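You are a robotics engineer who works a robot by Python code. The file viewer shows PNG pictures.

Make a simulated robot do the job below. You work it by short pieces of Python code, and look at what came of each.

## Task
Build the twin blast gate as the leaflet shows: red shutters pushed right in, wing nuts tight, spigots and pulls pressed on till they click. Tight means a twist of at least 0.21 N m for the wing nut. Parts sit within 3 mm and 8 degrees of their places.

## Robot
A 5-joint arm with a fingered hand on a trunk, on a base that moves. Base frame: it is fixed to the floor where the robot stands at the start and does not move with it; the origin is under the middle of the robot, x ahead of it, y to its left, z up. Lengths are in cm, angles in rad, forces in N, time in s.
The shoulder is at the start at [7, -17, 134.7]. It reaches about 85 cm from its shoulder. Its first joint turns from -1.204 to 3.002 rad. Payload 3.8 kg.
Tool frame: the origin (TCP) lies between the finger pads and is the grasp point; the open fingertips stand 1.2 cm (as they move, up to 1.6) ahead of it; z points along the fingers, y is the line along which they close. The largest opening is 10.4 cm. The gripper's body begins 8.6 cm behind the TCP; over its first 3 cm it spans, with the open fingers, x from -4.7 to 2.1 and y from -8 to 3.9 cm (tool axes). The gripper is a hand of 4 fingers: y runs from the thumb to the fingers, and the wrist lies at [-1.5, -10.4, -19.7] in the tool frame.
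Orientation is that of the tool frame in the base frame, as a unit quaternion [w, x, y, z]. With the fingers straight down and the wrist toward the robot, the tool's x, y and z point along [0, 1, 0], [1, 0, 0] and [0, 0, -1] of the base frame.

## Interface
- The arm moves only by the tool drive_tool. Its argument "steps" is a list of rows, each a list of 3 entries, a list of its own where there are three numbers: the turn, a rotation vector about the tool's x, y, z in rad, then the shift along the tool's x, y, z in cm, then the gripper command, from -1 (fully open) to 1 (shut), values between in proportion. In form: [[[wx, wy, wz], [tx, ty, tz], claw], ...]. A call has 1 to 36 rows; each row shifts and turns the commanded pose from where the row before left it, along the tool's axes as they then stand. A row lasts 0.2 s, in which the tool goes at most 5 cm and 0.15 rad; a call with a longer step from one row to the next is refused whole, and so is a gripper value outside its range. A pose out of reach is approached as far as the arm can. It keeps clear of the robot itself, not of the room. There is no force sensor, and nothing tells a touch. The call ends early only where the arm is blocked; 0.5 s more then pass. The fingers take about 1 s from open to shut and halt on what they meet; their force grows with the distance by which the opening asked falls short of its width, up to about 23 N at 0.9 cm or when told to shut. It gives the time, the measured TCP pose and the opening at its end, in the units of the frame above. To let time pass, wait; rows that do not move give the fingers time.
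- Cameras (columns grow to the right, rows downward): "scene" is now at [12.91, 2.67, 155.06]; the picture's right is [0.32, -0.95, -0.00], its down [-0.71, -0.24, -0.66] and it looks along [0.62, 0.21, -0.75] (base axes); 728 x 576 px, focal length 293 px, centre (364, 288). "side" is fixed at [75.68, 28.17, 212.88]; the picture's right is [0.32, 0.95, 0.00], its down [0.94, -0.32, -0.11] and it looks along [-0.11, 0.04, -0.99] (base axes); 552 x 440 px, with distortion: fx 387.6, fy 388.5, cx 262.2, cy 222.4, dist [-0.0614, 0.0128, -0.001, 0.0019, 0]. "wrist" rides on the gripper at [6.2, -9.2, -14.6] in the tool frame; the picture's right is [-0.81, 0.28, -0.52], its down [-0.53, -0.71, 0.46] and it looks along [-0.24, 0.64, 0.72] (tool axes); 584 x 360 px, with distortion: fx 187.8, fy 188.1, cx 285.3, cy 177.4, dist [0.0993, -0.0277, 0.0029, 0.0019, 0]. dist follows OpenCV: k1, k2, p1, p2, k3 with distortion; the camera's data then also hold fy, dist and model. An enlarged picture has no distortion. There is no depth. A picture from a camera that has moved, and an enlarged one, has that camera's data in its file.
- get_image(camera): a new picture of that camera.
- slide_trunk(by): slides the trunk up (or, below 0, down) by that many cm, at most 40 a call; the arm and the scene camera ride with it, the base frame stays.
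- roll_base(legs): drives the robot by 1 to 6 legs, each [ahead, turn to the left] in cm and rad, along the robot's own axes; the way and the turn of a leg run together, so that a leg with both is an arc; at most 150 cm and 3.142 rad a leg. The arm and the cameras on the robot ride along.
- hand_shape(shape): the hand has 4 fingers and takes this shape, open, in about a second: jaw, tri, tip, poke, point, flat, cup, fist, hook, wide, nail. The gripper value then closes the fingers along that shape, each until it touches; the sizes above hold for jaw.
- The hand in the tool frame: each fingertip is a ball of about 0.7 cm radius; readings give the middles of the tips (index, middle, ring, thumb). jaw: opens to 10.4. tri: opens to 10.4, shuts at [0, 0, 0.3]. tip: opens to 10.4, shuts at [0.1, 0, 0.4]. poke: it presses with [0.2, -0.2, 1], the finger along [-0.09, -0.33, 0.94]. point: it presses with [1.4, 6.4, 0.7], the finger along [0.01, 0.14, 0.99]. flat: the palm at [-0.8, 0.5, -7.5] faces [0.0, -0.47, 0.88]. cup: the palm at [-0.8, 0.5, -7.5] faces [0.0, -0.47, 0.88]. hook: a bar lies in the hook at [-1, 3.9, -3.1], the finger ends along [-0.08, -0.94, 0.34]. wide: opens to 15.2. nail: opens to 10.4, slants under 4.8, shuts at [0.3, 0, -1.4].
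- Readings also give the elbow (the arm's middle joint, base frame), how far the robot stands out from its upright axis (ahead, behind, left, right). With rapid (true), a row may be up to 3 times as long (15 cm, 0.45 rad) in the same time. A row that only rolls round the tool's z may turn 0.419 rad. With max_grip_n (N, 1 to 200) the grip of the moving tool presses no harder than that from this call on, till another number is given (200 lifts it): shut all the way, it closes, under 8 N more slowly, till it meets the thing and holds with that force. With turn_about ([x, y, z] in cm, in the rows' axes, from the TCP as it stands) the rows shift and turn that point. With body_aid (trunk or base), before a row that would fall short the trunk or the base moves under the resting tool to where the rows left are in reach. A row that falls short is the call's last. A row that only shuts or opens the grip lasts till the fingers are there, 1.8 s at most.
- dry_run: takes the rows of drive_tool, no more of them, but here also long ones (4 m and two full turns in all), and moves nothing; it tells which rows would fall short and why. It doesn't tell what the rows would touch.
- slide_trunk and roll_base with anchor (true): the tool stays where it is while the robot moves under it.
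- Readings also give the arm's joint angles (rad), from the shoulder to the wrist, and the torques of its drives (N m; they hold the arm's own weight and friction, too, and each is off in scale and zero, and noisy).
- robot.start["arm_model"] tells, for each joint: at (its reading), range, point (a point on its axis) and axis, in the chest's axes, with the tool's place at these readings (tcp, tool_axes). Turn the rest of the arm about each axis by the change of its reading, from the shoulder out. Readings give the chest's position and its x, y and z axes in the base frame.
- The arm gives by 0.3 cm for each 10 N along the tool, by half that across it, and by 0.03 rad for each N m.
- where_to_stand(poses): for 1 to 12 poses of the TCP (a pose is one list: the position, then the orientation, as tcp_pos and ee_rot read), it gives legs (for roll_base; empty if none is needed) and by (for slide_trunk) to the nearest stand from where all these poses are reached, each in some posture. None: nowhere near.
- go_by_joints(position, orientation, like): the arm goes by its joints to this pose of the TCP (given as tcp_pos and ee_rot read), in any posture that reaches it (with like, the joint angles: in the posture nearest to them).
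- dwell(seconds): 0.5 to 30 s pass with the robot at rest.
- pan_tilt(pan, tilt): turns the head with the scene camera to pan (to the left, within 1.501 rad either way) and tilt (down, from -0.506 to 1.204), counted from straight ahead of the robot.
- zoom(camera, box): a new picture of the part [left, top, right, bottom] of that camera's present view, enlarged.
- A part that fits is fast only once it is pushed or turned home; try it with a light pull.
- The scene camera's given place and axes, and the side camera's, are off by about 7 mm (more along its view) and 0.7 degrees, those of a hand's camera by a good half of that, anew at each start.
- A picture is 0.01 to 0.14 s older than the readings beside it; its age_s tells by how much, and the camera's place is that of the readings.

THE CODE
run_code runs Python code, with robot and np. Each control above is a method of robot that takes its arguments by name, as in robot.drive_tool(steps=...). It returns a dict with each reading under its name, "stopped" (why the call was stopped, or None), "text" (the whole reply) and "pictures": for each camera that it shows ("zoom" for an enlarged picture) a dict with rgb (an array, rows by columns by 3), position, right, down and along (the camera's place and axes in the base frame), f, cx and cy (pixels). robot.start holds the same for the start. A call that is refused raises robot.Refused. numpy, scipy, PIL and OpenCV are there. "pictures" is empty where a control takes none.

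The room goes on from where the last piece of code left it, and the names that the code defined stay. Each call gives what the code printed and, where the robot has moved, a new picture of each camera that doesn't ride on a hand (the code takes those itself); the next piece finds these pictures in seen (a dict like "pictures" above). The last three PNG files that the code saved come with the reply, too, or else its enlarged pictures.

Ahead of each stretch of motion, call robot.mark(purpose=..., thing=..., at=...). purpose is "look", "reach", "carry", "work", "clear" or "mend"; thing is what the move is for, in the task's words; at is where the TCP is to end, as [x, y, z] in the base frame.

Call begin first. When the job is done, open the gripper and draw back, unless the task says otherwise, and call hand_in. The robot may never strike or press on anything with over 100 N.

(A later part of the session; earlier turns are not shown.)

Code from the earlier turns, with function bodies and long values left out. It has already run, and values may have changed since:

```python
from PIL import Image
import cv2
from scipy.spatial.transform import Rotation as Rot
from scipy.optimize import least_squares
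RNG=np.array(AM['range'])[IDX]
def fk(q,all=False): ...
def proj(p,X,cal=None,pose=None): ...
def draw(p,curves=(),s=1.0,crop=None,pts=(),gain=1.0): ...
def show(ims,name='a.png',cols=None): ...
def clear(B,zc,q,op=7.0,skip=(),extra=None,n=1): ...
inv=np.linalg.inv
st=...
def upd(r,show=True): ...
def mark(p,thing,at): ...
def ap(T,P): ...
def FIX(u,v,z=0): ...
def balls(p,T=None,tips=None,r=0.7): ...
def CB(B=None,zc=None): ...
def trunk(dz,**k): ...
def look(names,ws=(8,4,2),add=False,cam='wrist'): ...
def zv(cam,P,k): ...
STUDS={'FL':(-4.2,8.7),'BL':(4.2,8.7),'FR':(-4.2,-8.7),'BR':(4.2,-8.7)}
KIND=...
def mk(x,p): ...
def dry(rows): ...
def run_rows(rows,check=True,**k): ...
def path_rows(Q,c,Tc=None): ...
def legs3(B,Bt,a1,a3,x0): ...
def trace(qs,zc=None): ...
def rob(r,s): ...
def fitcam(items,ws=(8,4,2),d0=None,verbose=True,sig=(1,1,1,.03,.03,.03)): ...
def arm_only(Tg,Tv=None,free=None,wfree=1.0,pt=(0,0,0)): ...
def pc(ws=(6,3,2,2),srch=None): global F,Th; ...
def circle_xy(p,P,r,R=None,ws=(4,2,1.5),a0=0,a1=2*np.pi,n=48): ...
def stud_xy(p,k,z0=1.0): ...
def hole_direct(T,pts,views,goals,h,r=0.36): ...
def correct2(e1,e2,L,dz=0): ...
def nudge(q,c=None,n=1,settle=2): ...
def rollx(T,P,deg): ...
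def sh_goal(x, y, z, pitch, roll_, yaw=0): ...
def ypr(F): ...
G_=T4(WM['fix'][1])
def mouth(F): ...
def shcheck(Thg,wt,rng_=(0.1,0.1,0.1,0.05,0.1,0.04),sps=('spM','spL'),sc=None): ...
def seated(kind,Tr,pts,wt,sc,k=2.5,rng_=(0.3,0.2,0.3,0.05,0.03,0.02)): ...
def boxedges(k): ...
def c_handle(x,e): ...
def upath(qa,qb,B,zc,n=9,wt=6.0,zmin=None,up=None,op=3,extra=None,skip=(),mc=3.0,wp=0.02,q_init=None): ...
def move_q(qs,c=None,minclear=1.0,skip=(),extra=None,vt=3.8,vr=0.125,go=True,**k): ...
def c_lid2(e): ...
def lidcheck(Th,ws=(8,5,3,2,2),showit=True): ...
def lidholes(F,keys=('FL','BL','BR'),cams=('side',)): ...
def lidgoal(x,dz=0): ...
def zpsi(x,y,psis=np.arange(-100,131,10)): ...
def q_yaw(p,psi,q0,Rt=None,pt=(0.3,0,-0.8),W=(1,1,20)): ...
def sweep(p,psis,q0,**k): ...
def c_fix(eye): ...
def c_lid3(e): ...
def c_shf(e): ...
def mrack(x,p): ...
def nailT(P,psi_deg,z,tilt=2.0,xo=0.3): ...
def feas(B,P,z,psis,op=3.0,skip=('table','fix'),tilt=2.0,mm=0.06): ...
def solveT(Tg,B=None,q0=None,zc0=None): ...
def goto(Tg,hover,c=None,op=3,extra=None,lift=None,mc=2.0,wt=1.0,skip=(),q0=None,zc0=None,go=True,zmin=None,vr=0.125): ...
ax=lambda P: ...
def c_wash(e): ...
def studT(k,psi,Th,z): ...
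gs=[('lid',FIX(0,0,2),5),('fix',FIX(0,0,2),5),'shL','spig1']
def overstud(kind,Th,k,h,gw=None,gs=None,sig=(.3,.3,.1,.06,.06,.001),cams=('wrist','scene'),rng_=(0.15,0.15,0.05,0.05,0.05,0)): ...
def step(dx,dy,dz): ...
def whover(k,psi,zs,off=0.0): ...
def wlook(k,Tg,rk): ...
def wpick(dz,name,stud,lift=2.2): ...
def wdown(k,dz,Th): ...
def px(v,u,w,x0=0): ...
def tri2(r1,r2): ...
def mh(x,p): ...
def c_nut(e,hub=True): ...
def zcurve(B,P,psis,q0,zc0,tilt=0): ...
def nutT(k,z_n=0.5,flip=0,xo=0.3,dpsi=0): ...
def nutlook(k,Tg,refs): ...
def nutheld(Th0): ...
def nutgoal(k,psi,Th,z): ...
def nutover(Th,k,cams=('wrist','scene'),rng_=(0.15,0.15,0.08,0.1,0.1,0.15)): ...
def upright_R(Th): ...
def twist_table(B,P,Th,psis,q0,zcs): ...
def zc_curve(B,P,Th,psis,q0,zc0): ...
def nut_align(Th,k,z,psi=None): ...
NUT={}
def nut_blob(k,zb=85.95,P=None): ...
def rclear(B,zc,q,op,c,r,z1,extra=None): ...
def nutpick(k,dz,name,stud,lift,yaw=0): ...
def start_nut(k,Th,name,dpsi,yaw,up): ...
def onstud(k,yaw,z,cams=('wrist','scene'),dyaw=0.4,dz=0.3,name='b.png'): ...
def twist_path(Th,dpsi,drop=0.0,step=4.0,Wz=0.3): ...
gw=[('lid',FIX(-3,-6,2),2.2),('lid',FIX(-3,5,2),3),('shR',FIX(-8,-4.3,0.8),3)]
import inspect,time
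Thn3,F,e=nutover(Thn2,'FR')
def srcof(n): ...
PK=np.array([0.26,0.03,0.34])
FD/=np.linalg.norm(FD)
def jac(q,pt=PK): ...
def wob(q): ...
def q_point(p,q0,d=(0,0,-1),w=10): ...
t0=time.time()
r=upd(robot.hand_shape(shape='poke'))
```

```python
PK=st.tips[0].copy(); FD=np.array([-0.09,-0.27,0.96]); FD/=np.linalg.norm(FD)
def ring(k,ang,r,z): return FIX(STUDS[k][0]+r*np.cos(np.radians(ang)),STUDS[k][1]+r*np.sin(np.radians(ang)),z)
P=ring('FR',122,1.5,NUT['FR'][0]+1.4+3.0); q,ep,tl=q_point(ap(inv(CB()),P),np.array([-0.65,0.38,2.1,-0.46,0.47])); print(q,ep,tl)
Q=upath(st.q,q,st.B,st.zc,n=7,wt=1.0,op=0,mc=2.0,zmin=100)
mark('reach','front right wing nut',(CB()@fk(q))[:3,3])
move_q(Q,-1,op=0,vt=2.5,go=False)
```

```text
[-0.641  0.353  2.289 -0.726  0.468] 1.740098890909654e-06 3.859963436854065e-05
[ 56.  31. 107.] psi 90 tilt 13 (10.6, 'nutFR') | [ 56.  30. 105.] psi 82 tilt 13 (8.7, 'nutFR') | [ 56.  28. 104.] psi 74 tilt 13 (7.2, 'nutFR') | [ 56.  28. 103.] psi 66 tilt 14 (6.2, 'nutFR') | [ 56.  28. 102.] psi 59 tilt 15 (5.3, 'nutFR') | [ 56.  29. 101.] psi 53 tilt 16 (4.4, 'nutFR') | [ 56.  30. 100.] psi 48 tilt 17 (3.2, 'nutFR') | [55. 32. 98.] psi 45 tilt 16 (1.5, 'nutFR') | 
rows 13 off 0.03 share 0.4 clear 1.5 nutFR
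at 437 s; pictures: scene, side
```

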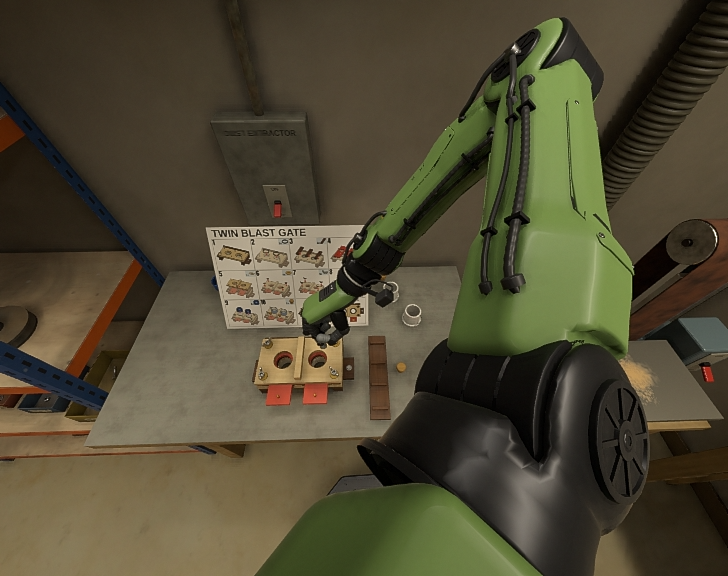

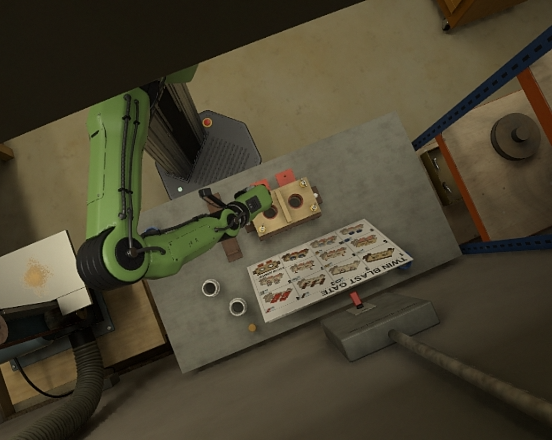

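```python
move_q(Q,-1,op=0,vt=2.5,max_grip_n=200)
print(gw,gs)
look(gw); look(gs,cam='scene')
tipw=ap(st.Tv,st.tips[0]); print('tip gate',ap(inv(G_),tipw)-[*STUDS['FR'],0],st.tips[0])
vs=[zv(c,(tipw+FIX(*STUDS['FR'],3.5))/2,4) for c in ('wrist','scene')]
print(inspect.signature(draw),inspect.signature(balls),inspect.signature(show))
print(srcof('balls'),srcof('draw'),srcof('show'))
```

```text
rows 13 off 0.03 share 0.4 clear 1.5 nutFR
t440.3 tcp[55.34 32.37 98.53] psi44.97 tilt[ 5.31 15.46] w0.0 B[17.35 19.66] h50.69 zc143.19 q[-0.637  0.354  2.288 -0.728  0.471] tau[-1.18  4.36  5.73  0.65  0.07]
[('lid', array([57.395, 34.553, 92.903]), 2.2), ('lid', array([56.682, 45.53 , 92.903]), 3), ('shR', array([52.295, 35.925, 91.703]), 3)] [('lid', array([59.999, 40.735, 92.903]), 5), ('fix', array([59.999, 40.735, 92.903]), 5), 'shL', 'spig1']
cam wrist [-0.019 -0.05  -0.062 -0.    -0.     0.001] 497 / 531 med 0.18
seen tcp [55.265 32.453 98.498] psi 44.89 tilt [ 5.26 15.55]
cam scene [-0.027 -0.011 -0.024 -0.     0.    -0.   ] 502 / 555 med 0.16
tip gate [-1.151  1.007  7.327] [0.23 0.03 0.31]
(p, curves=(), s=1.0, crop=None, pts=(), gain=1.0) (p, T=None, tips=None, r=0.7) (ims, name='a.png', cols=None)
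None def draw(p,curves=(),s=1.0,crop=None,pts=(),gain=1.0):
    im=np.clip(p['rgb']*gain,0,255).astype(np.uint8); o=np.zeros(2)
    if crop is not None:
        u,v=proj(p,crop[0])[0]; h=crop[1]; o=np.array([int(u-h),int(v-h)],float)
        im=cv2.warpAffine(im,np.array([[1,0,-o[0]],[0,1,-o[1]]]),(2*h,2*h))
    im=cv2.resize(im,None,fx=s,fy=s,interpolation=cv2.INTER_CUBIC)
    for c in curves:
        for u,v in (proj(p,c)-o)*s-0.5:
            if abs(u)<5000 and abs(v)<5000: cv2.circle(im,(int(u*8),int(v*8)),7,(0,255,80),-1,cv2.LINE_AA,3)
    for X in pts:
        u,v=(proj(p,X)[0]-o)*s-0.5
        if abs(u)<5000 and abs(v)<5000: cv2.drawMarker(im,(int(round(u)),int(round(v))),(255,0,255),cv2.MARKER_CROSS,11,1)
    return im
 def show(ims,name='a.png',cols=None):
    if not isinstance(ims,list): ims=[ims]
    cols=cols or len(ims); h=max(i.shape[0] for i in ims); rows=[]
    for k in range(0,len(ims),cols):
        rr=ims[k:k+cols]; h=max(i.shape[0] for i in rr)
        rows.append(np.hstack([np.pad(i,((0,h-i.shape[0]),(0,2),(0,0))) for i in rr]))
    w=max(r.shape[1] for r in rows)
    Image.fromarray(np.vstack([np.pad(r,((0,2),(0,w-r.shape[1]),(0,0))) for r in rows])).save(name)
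at 440 s; pictures: scene, side, 2149_zoom.png, 2150_zoom.png, 2151_zoom.png
```

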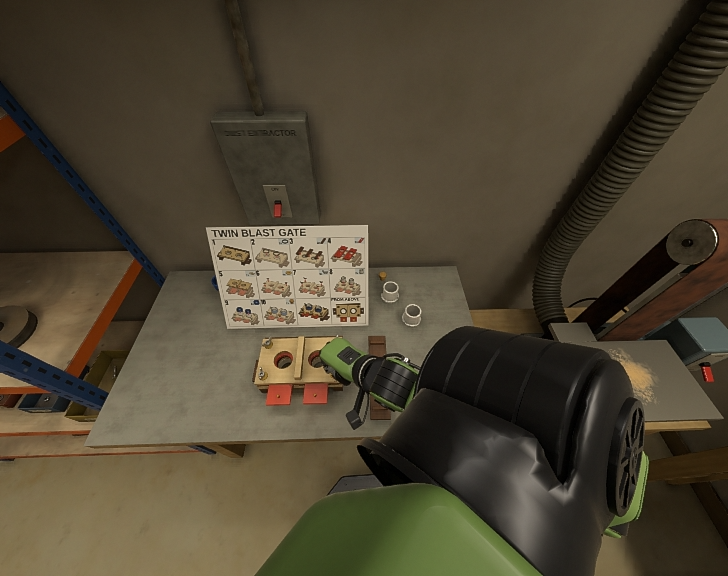

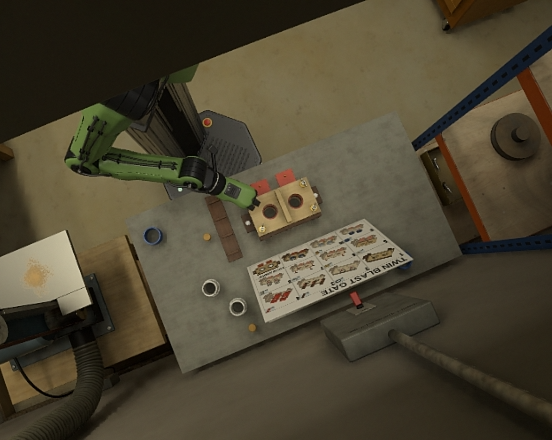

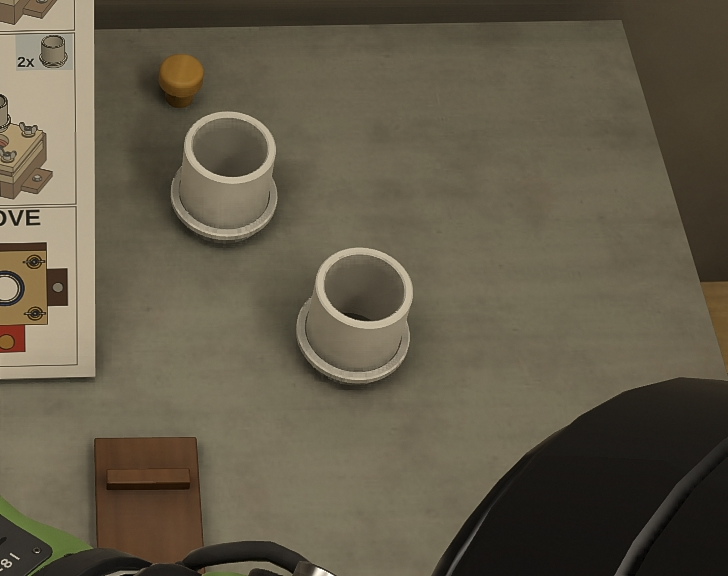

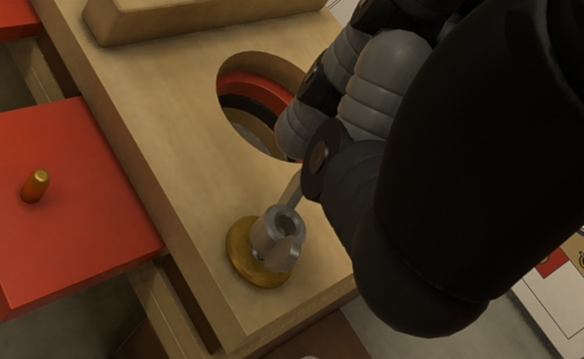

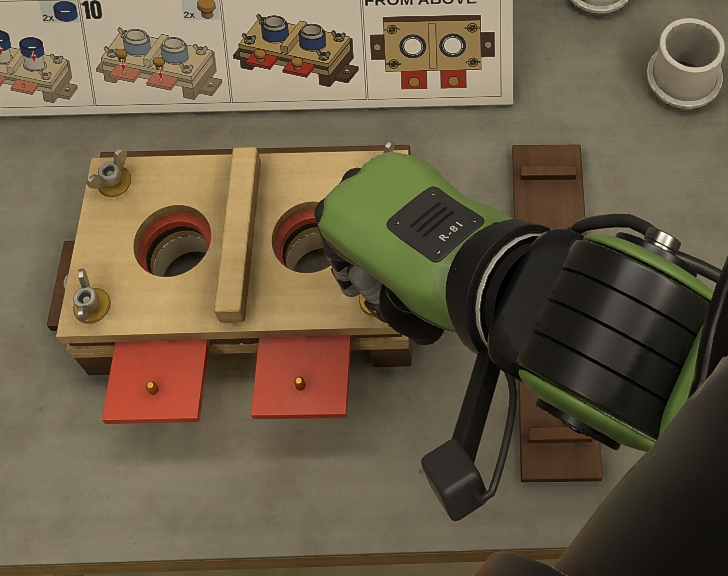

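```python
PK=np.array([0.23,0.03,0.31]); FD=np.array([-0.09,-0.33,0.94]); FD/=np.linalg.norm(FD)
def q_tip(p,q0,Rref,w=5):
    q=np.array(q0,float); lo,hi=RNG[:,0]+0.03,RNG[:,1]-0.03
    for it in range(30):
        T=fk(q); r=np.r_[ap(T,PK)-p,Rot.from_matrix(T[:3,:3]@Rref.T).as_rotvec()]; J=jac(q,PK); Wv=np.array([100,100,100,w,w,w])
        d=np.linalg.lstsq(J*Wv[:,None],-r*Wv,rcond=None)[0]; d*=min(1,0.15/max(abs(d).max(),1e-12)); q=np.clip(q+d,lo,hi)
        if abs(d).max()<1e-6: break
    return q
def tip_now(): return ap(inv(G_),ap(st.Tv,PK))
def polar(k,Pg): d=Pg[:2]-STUDS[k]; return round(float(np.degrees(np.arctan2(d[1],d[0]))),1),round(float(np.linalg.norm(d)),2),round(float(Pg[2]),2)
def anchor():
    """chest-frame model point of the tip against where the cameras see it (taken free of contact)"""
    st.off=ap(fk(st.q),PK)-ap(inv(CB(np.r_[st.B[:2],st.h])),ap(st.Tv,PK)); st.Ca=inv(CB(np.r_[st.B[:2],st.h])); st.qc=st.q.copy(); st.Rref=fk(st.q)[:3,:3]
def tip_rows(Ps,go=True):
    Q=[st.qc]
    for P in Ps: Q.append(q_tip(ap(st.Ca,P)+st.off,Q[-1],st.Rref))
    rows=path_rows(Q,-1)
    if go:
        run_rows(rows); st.qc=Q[-1]; st.Pc=Ps[-1]
    return Q
def arc(k,a0,a1,r,z0,z1,v=30.):
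    n=max(int(np.ceil(abs(a1-a0)/v+(0.8 if abs(a1-a0)>90 else 0))),1); w=np.minimum(1,np.minimum(np.arange(n)+1,n-np.arange(n))/1.7); s=np.cumsum(w)/w.sum()
    return [ring(k,a0+(a1-a0)*t,r,z0+(z1-z0)*t) for t in s]
def nutsee(k,yaw,z,dyaw=0.3,cams=('wrist',),name='b.png'):
    look(gw); print('tip',polar(k,tip_now()),'cmd',polar(k,ap(inv(G_),st.Pc)),'bend',(st.tips[0]-PK).round(2)); return onstud(k,yaw,z,cams=cams,dyaw=dyaw,name=name)
anchor(); a0,r0,z0=polar('FR',tip_now()); print(a0,r0,z0)
Ps=[ring('FR',a0-4,1.53,6.3),ring('FR',a0-8,1.53,5.1),ring('FR',a0-14,1.53,4.3),ring('FR',a0-24,1.53,4.02)]+arc('FR',a0-24,42.6+34-180,1.55,4.0,3.98)
Q=tip_rows(Ps,go=False); print(len(Q),np.array(Q)[[0,4,8,-1]].round(2),dry(path_rows(Q,-1)))
print([clear(st.B,st.zc,q,0,('nutFR','legR','legL','stud0','stud1','stud2','stud3')) for q in Q[3::3]])
```

```text
138.8 1.53 7.33
14 [[-0.64  0.35  2.29 -0.73  0.47]
 [-0.61  0.3   2.16 -0.63  0.41]
 [-0.59  0.39  2.13 -0.61  0.5 ]
 [-0.68  0.44  2.17 -0.57  0.55]] None
[(1.0880903235189405, 'fix'), (0.7808120098943616, 'fix'), (0.7742169561718553, 'fix'), (0.7972261599626691, 'fix')]
at 440 s; pictures: scene, side
```

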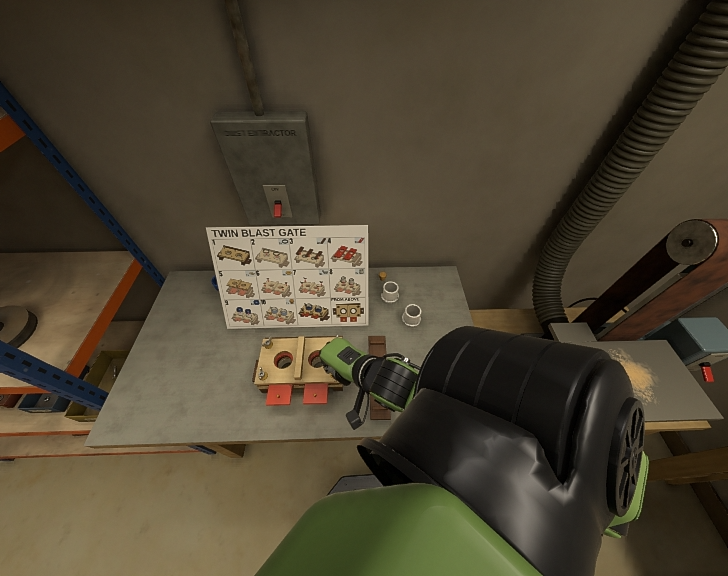

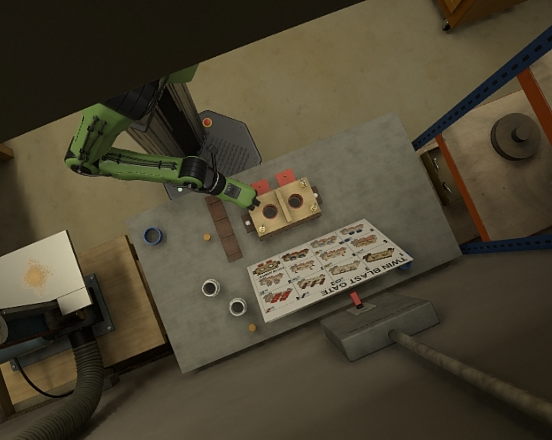

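```python
mark('work','front right wing nut',Ps[-1])
tau0=st.tau.copy()
tip_rows(Ps)
NUT['FR']=nutsee('FR',42.6-180,2.65)
```

```text
t443.4 tcp[56.21 30.1  94.95] psi45.84 tilt[ 5.6  14.99] w0.0 B[17.42 19.63] h50.67 zc143.19 q[-0.682  0.438  2.162 -0.56   0.552] tau[-2.08  3.41  5.64  0.63  0.09]
cam wrist [-0.017 -0.076 -0.071 -0.     0.001  0.   ] 538 / 585 med 0.16
seen tcp [56.215 29.916 95.007] psi 45.68 tilt [ 5.59 15.04]
tip (-103.3, 1.63, 3.84) cmd (-103.4, 1.55, 3.98) bend [-0.04 -0.06 -0.03]
scores [92, 92, 92, 92, 92, 91]
[-0.    -0.     0.    -0.     0.     0.001] wrist:110/154 med0.39
FR nut z 2.74 gap 0.4 yaw -128.5
at 443 s; pictures: scene, side, b.png
```

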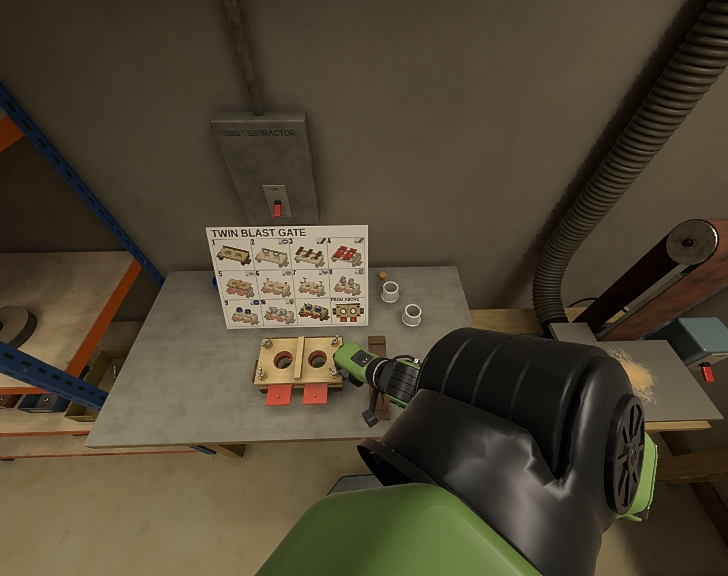

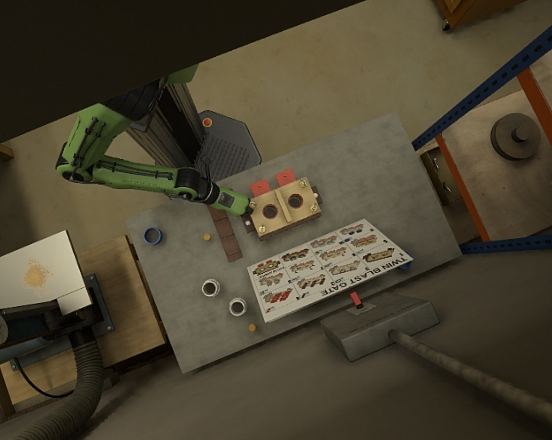

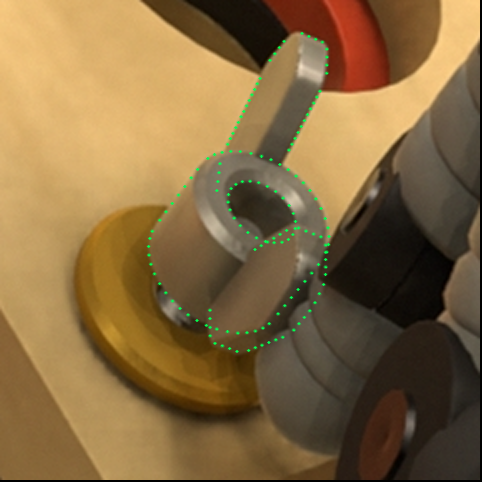

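```python
look(gs,cam='scene'); print(onstud('FR',-128.5,2.74,cams=('scene',),dyaw=0.15,name='c.png'))
a=-103.4
Ps=arc('FR',a,a-720,1.55,3.98,3.92); print(len(Ps))
tip_rows(Ps)
look(gs,cam='scene'); NUT['FR']=nutsee('FR',-128.5,2.54,cams=('wrist','scene'))
```

```text
cam scene [-0.032 -0.03  -0.029 -0.     0.    -0.   ] 571 / 639 med 0.16
scores [66, 66, 65, 65, 65, 65]
[ 0.    0.   -0.01 -0.    0.   -0.  ] scene:77/137 med0.78
FR nut z 2.002 gap -0.338 yaw -129.2
(np.float64(2.002032982098342), np.float64(-129.2201821680018))
25
t448.9 tcp[56.17 29.87 94.88] psi45.56 tilt[ 5.74 14.93] w0.0 B[17.38 19.62] h50.68 zc143.19 q[-0.679  0.433  2.161 -0.562  0.55 ] tau[-1.71  4.42  5.46  0.57  0.13]
cam scene [-0.036 -0.026 -0.025 -0.     0.    -0.   ] 572 / 640 med 0.17
cam wrist [ 0.013 -0.079  0.089 -0.003  0.002  0.001] 545 / 590 med 0.19
seen tcp [56.215 29.97  94.901] psi 45.48 tilt [ 5.63 14.99]
tip (-103.6, 1.58, 3.73) cmd (-103.4, 1.55, 3.92) bend [-0.07  0.08  0.02]
scores [69, 68, 68, 67, 67, 66]
[-0.    -0.    -0.005 -0.    -0.    -0.001] wrist:39/152 med1.18 scene:46/136 med1.08
FR nut z 2.269 gap -0.071 yaw -140.5
at 449 s; pictures: scene, side, c.png, b.png
```

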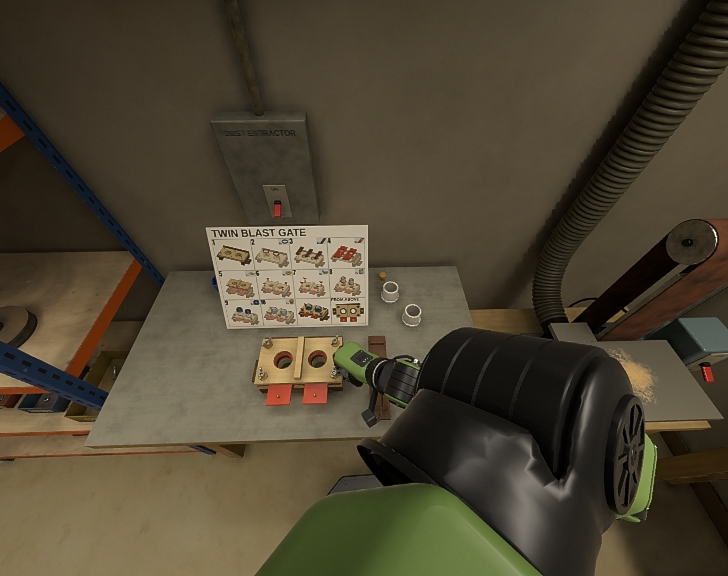

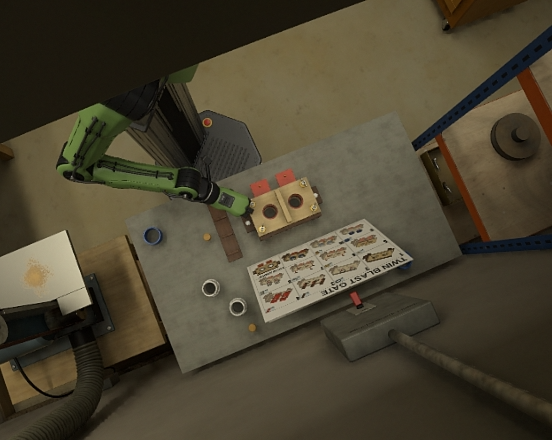

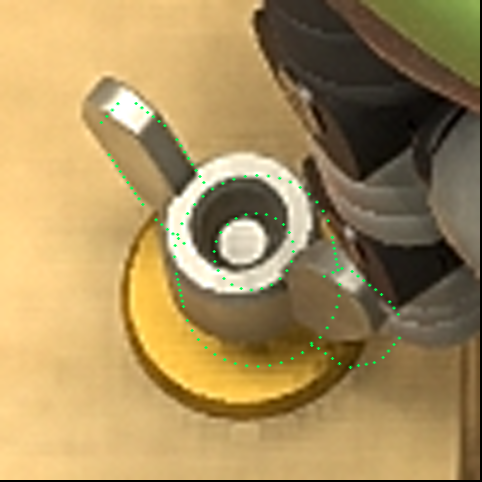

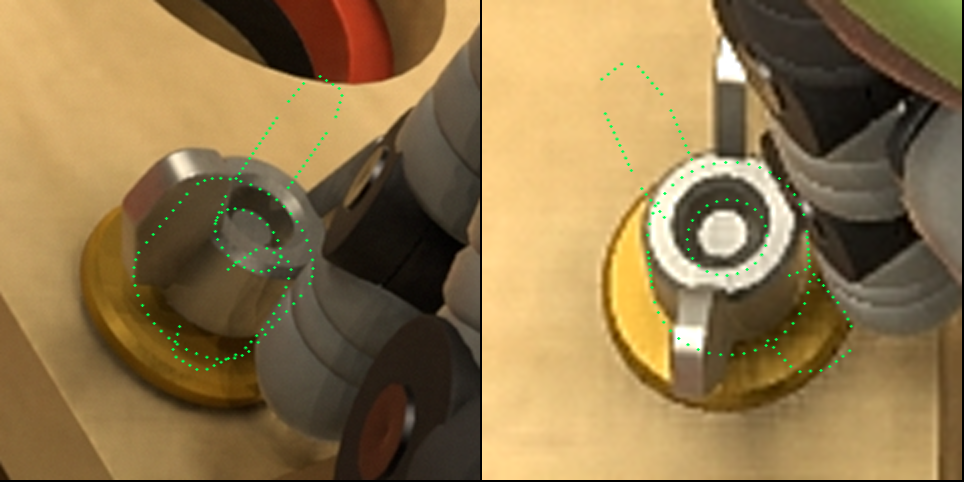

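```python
print(onstud('FR',-183,2.5,cams=('wrist','scene'),dyaw=0.2,name='b.png'))
print(onstud('FR',-183,2.5,cams=('wrist',),dyaw=0.2,name='c.png'))
v=zv('wrist',FIX(*STUDS['FR'],3.0),6); Image.fromarray(cv2.resize(np.clip(v['rgb']*1.7,0,255).astype(np.uint8),None,fx=2,fy=2,interpolation=cv2.INTER_CUBIC)).save('d.png')
```

```text
scores [129, 128, 128, 127, 127, 127]
[ 0.     0.     0.001 -0.     0.001 -0.   ] wrist:78/155 med0.60 scene:73/130 med0.55
FR nut z 2.614 gap 0.274 yaw 173.5
(np.float64(2.614123073793209), np.float64(173.4531536045278))
scores [69, 69, 69, 69, 69, 69]
[ 0. -0.  0.  0. -0.  0.] wrist:84/155 med0.51
FR nut z 2.566 gap 0.226 yaw 173.5
(np.float64(2.5664227326752354), np.float64(173.47467536896312))
at 449 s; pictures: b.png, c.png, d.png
```

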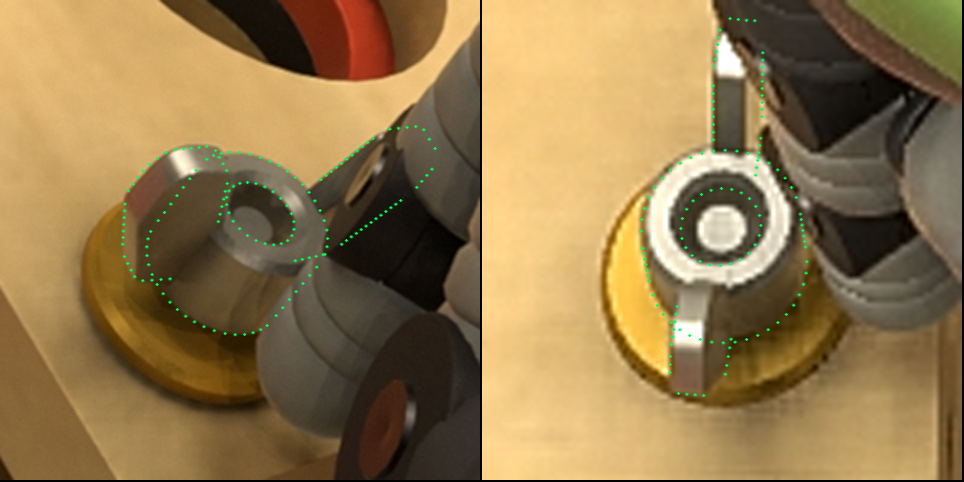

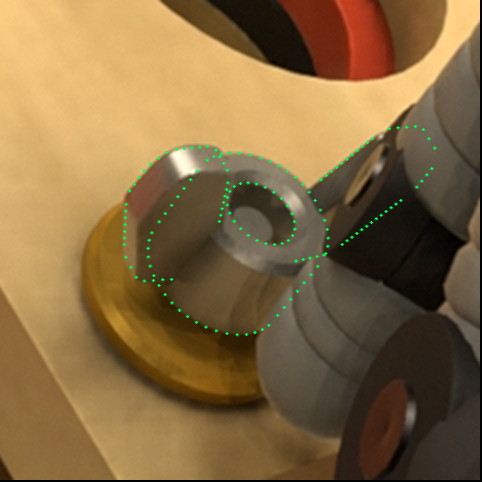

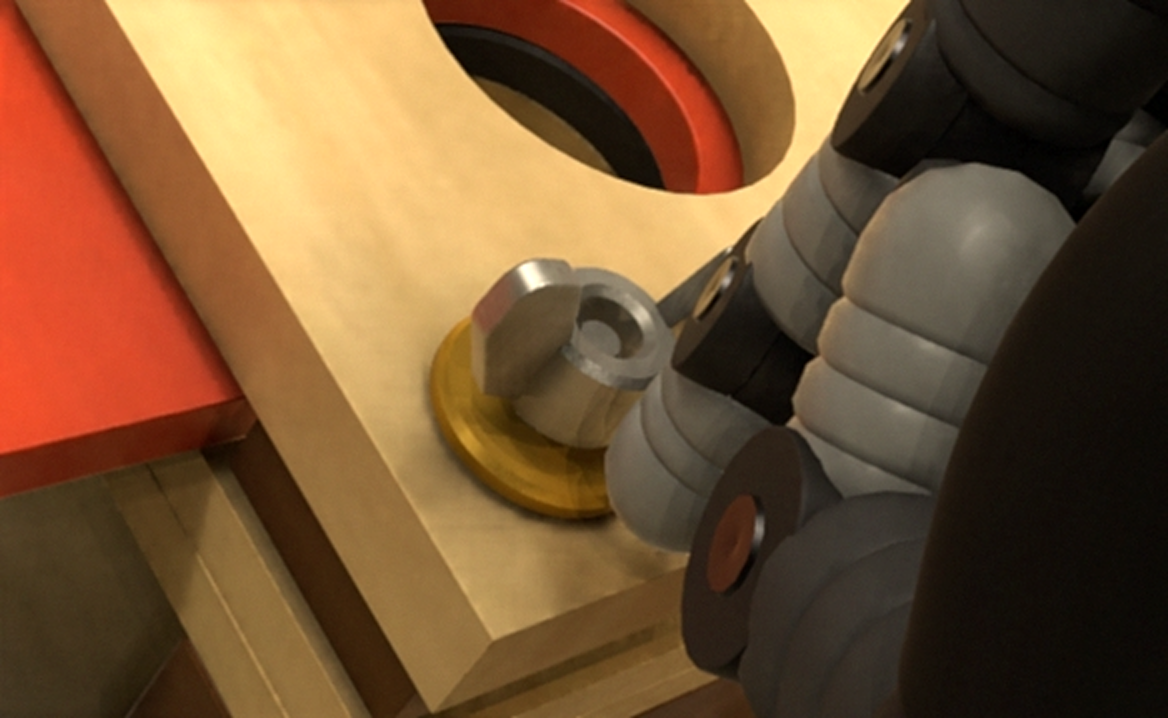

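```python
def circ(k,r,z,n=48): 
    a=np.linspace(0,2*np.pi,n,endpoint=False); return np.array([FIX(STUDS[k][0]+r*np.cos(t),STUDS[k][1]+r*np.sin(t),z) for t in a])
def topview(v,k,z,half=1.0,s=260,gain=1.8):
    """the picture rectified onto the horizontal plane z of the gate frame, centred on stud k"""
    g=np.arange(-half,half,1/s); U,V=np.meshgrid(g,g); Pg=np.c_[STUDS[k][0]-V.ravel(),STUDS[k][1]-U.ravel(),np.full(U.size,z)]
    uv=proj(v,Pg@G_[:3,:3].T+G_[:3,3]).astype(np.float32)-0.5
    im=cv2.remap(v['rgb'],uv[:,0].reshape(U.shape),uv[:,1].reshape(U.shape),cv2.INTER_CUBIC); return np.clip(im*gain,0,255).astype(np.uint8)
vw=zv('wrist',FIX(*STUDS['FR'],3.4),6); vs_=zv('scene',FIX(*STUDS['FR'],3.4),6)
ims=[]
for v,g in ((vw,2.2),(vs_,1.0)):
    im=topview(v,'FR',3.3,gain=g).copy()
    for r in (0.25,): cv2.circle(im,(260,260),int(r*260),(0,255,0),1)
    ims.append(im); print(ap(inv(G_),np.array(v['position']))-[*STUDS['FR'],3.3])
show(ims)
print(KIND['nut'])
```

```text
[-12.97   -6.854  12.958]
[-28.198  -6.189  69.033]
<function c_nut at 0x7f3422013740>
at 449 s; pictures: a.png
```

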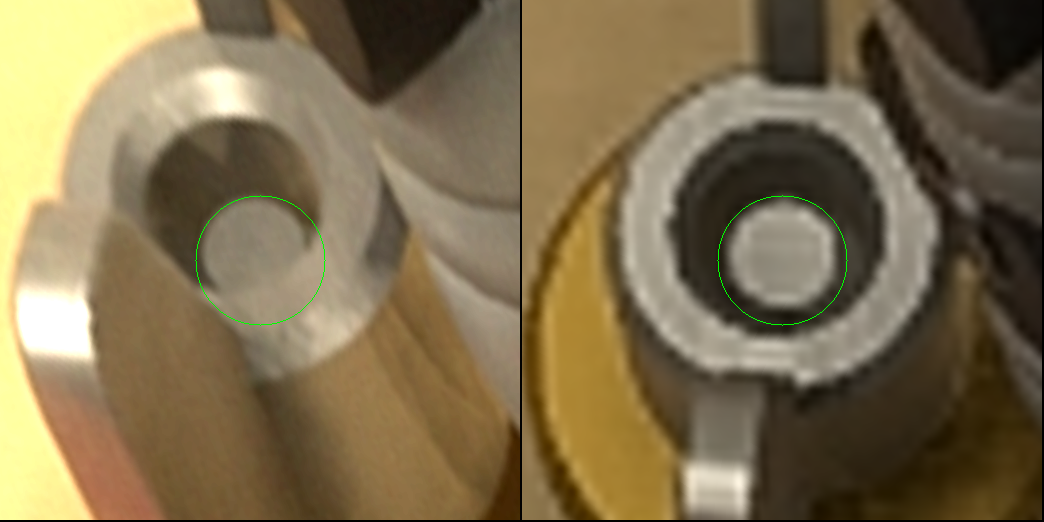

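```python
def edgefit(im,c,r,sign,a0,a1,w=14,s=260):
    """centre of a circle of known radius (px) in a rectified picture; sign: +1 brighter outside"""
    g=cv2.GaussianBlur(im.astype(np.float32).mean(2),(0,0),2.5); c=np.array(c,float); A=np.radians(np.linspace(a0,a1,60)); D=np.c_[np.cos(A),-np.sin(A)]
    for it in range(4):
        t=np.arange(-w,w+0.1,0.5); P=c+D[:,None,:]*(r+t)[None,:,None]; I=cv2.remap(g,P[...,0].astype(np.float32),P[...,1].astype(np.float32),cv2.INTER_LINEAR)
        dI=np.gradient(I,axis=1); dI=np.abs(dI) if sign==0 else sign*dI; e=t[dI.argmax(1)]; m=dI.max(1); W=m/np.median(m); W=np.clip(W,0,1)
        s_=least_squares(lambda d:W*(D@d-e),[0,0],loss='cauchy',f_scale=2); c=c+s_.x; w=max(w*0.6,6)
    return c
def gauge(k,zg,name='g.png',cam='wrist'):
    v=zv(cam,FIX(*STUDS[k],3.4),6); cp=ap(inv(G_),np.array(v['position']))-[*STUDS[k],3.3]; u=np.array([cp[1],cp[0]])/cp[2]*260
    im=topview(v,k,3.3,gain=2.0 if cam=='wrist' else 1).copy(); am=np.degrees(np.arctan2(-u[1],u[0])); h=zg+1-3.3
    cs=edgefit(im,(257,255),0.21*260,-1 ,am-75,am+75,w=14); cn=edgefit(im,cs+u*h,0.6*260*(1+h/cp[2]),0,0,360,w=16); cb=edgefit(im,cs+u*(h-0.1),0.335*260,1,am-100,am+100,w=16)
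    for c,r in ((cs,0.21),(cn,0.6),(cb,0.335)): 
        for t in np.linspace(0,2*np.pi,40): cv2.circle(im,(int(c[0]+r*260*np.cos(t)),int(c[1]+r*260*np.sin(t))),1,(0,255,0),-1)
    show(im,name); hn=(cn-cs)@u/(u@u); hb=(cb-cs)@u/(u@u); print('stud',cs.round(0),'top above the stud tip',round(hn,3),'bore rim',round(hb,3)); return hn,hb
gauge('FR',2.55,'a.png')
Ps=arc('FR',a,a-360,1.55,3.95,3.95); tip_rows(Ps)
look(gw); print('tip',polar('FR',tip_now()),'bend',st.tips[0]-PK); gauge('FR',2.46,'c.png')
look(gs,cam='scene'); show([topview(zv(c,FIX(*STUDS['FR'],3.4),5),'FR',3.8,half=2.2,s=110,gain=1.5) for c in ('wrist','scene')],'b.png')
```

```text
stud [255. 253.] top above the stud tip 0.265 bore rim 0.189
t452.0 tcp[56.35 29.81 94.9 ] psi45.83 tilt[ 5.64 15.09] w0.0 B[17.44 19.65] h50.67 zc143.19 q[-0.681  0.443  2.162 -0.562  0.557] tau[-2.25  3.95  5.6   0.66  0.1 ]
Traceback (most recent call last):
  File "code242", line 18, in <module>
    look(gw); print('tip',polar('FR',tip_now()),'bend',st.tips[0]-PK); gauge('FR',2.46,'c.png')
    ~~~~^^^^
  File "code161", line 8, in c_lid3
    for s in (1,-1): C.append(circ([0,s*4.35,0],2.425,70))
                              ~~~~^^^^^^^^^^^^^^^^^^^^^^^
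  File "code241", line 2, in circ
    a=np.linspace(0,2*np.pi,n,endpoint=False); return np.array([FIX(STUDS[k][0]+r*np.cos(t),STUDS[k][1]+r*np.sin(t),z) for t in a])
                                                                    ~~~~~^^^
TypeError: unhashable type: 'list'
at 452 s; pictures: scene, side, a.png
```

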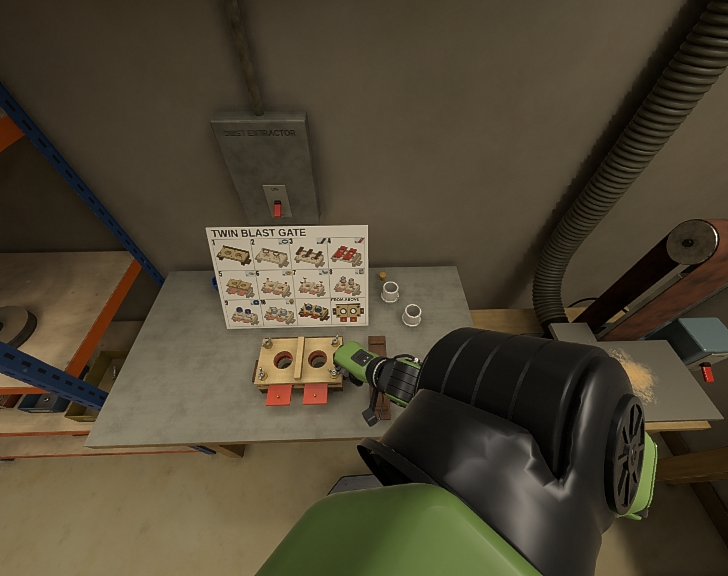

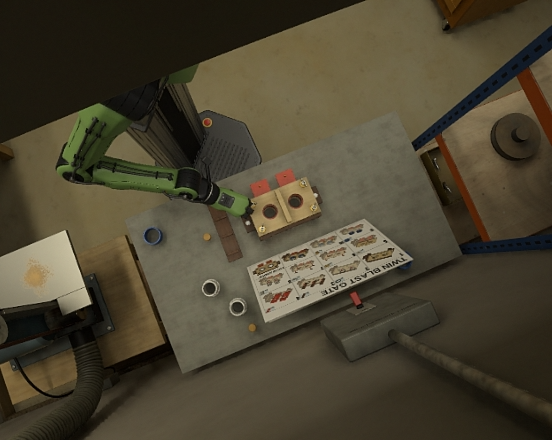

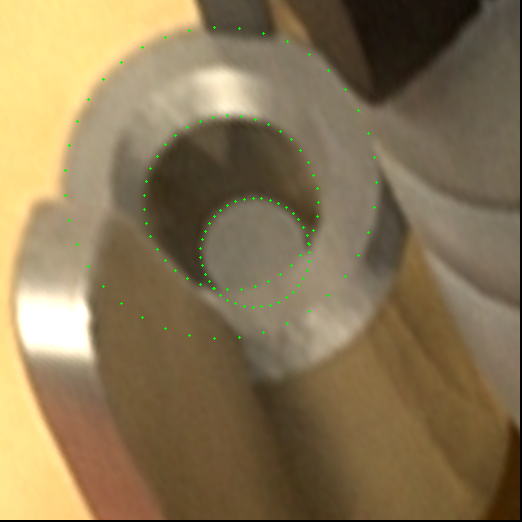

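```python
for n in ['circ','ring','arc','polar','anchor','jac','wob','gauge','topview','edgefit','q_tip','q_point','nutsee','tip_now','tip_rows']:
    s_=srcof(n)
    if s_: print('CLASH',n,'\n',s_)
exec(srcof('circ'))
look(gw); print('tip',polar('FR',tip_now()),'bend',st.tips[0]-PK); gauge('FR',2.46,'c.png')
look(gs,cam='scene'); show([topview(zv(c,FIX(*STUDS['FR'],3.4),5),'FR',3.8,half=2.2,s=110,gain=1.5) for c in ('wrist','scene')],'b.png')
```

```text
CLASH circ 
 def circ(c,r,n=60,R=None,a0=0,a1=2*np.pi):
    t=a0+(a1-a0)*(np.arange(n)+0.5)/n; P=np.c_[r*np.cos(t),r*np.sin(t),0*t]
    return (P if R is None else P@R.T)+np.array(c,float)

cam wrist [-0.036  0.054  0.069 -0.002  0.001  0.001] 548 / 588 med 0.18
seen tcp [56.353 29.926 95.019] psi 45.69 tilt [ 5.57 15.02]
tip (-98.5, 1.6, 3.85) bend [-0.1   0.42  0.02]
stud [256. 254.] top above the stud tip 0.186 bore rim 0.103
cam scene [-0.031 -0.02  -0.025 -0.     0.    -0.   ] 572 / 643 med 0.16
at 452 s; pictures: c.png, b.png
```

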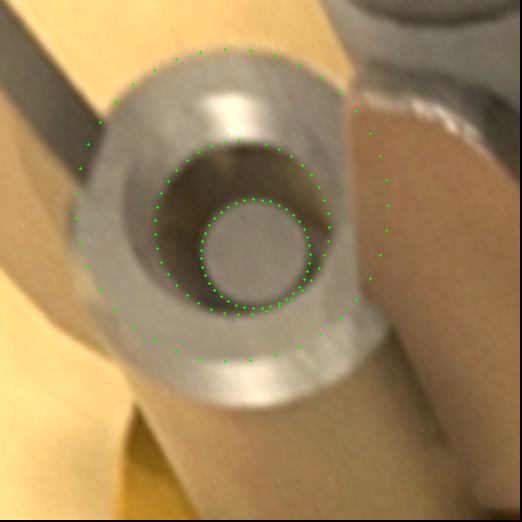

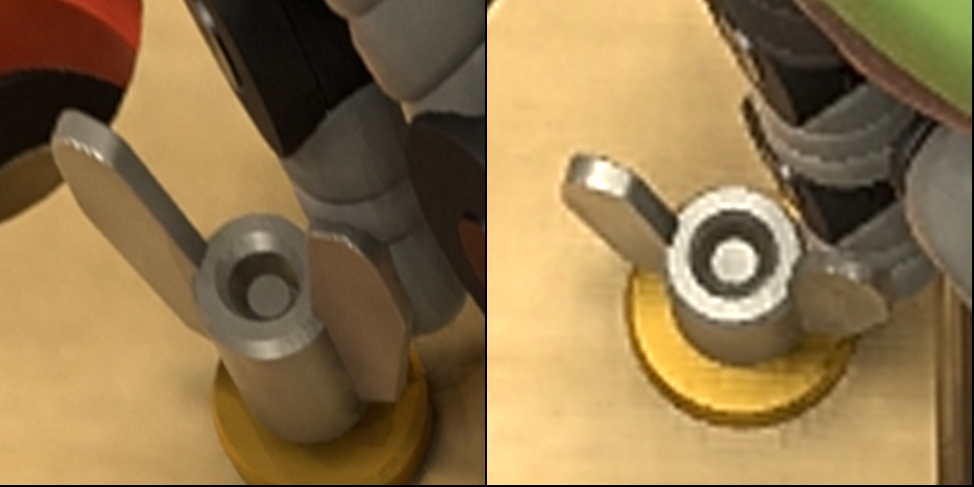

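```python
NUT['FR']=onstud('FR',-118,2.48,cams=('wrist','scene'),dyaw=0.2,name='b.png')
tb=ap(inv(G_),ap(st.Tv,st.tips[0])); print('bent tip',polar('FR',tb))
print(st.r['joint torques'],st.r['fingertips'])
J=jac(st.q,PK); Rt=fk(st.q)[:3,:3]; print('torque per N along tool x,y,z\n',(J[:3].T@Rt/100).T.round(3))
r=robot.get_image(camera='wrist'); print({k:v for k,v in r.items() if k not in('pictures',)})
```

```text
scores [154, 154, 154, 154, 154, 154]
[ 0. -0.  0. -0. -0.  0.] wrist:97/157 med0.56 scene:91/139 med0.63
FR nut z 2.501 gap 0.161 yaw -110.9
bent tip (-84.4, 1.39, 3.93)
[-2.25, 3.95, -0.62, 5.6, 0.04, 0.66, 0.1] [[0.13, 0.45, 0.33], [-0.85, -0.38, -4.74], [-2.52, -0.69, -5.51], [0.5, -0.33, -4.07]]
torque per N along tool x,y,z
 [[ 0.054 -0.206  0.253  0.118  0.037]
 [ 0.534  0.07   0.262  0.165  0.014]
 [-0.116 -0.054 -0.327 -0.096 -0.01 ]]
{'stopped': None, 'text': 'taken', 'taken': ''}
at 452 s; pictures: b.png
```

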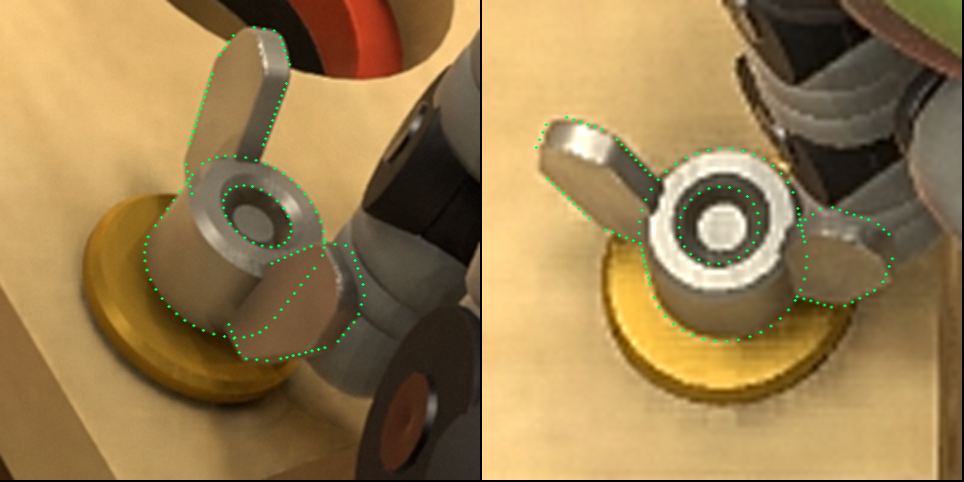

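```python
def status(k,yaw,z,cams=('wrist','scene'),dyaw=0.3):
    look(gw)
    if 'scene' in cams: look(gs,cam='scene')
    print('tip',polar(k,tip_now()),'bent',polar(k,ap(inv(G_),ap(st.Tv,st.tips[0]))),'cmd',polar(k,ap(inv(G_),st.Pc)),'bend',(st.tips[0]-PK).round(2))
    NUT[k]=onstud(k,yaw,z,cams=cams,dyaw=dyaw)
Ps=arc('FR',a,a-75,1.6,3.95,3.95); tip_rows(Ps); a=a-75
status('FR',a-25,2.47,cams=('wrist',),dyaw=0.5)
```

```text
t453.2 tcp[54.69 31.36 94.98] psi45.41 tilt[ 5.56 15.36] w0.0 B[17.35 19.66] h50.69 zc143.19 q[-0.667  0.332  2.18  -0.59   0.447] tau[-1.34  3.54  5.94  0.58  0.03]
cam wrist [-0.055  0.028  0.029  0.    -0.001  0.001] 475 / 507 med 0.17
seen tcp [54.735 31.404 95.021] psi 45.37 tilt [ 5.39 15.39]
tip (-179.8, 1.75, 3.85) bent (-168.2, 2.38, 3.99) cmd (-178.4, 1.6, 3.95) bend [ 0.06 -0.69 -0.33]
scores [29, 28, 28, 27, 23, 22]
[-0.001  0.001  0.02  -0.    -0.    -0.   ] wrist:40/159 med1.05
FR nut z 2.912 gap 0.572 yaw 149.3
at 453 s; pictures: scene, side, b.png
```

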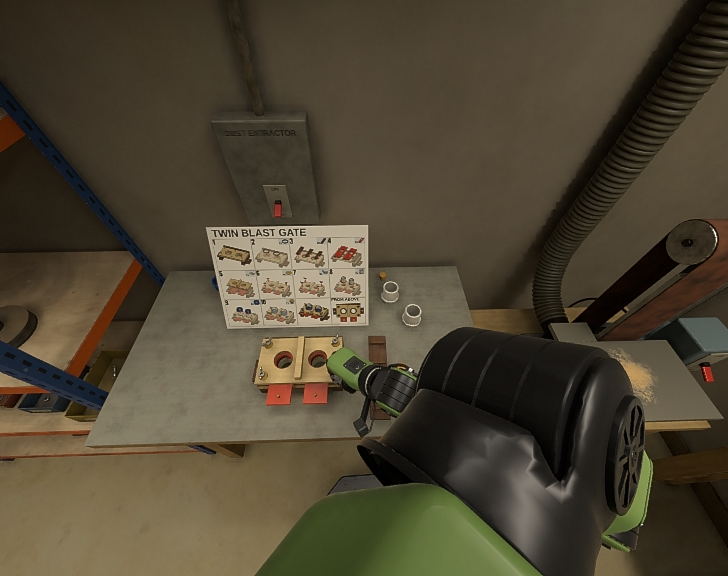

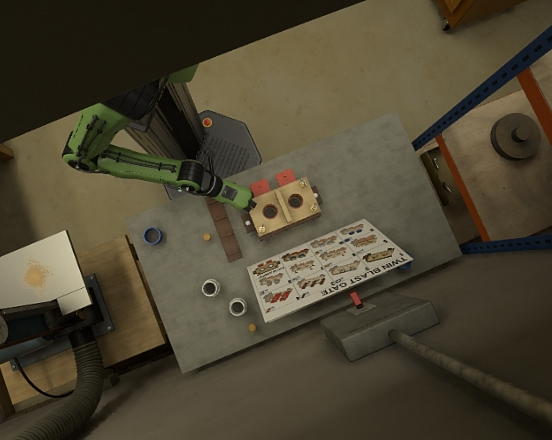

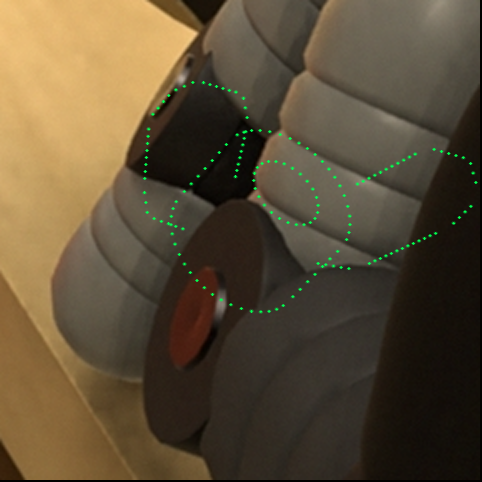

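```python
look(gs,cam='scene')
P=FIX(*STUDS['FR'],3.6)
ims=[draw(zv('side',P,6),[],gain=1.5,crop=(P,130),s=2.2),draw(zv('scene',P,6),[],gain=1.5,crop=(P,160),s=1.8)]
show(ims,'a.png'); v=zv('wrist',P,3); show(draw(v,[],gain=1.8,s=1.6,pts=[P,ap(st.Tv,st.tips[0]),ap(st.Tv,PK)]),'b.png')
```

```text
cam scene [-0.044  0.005 -0.045 -0.     0.    -0.   ] 556 / 613 med 0.16
at 453 s; pictures: a.png, b.png
```

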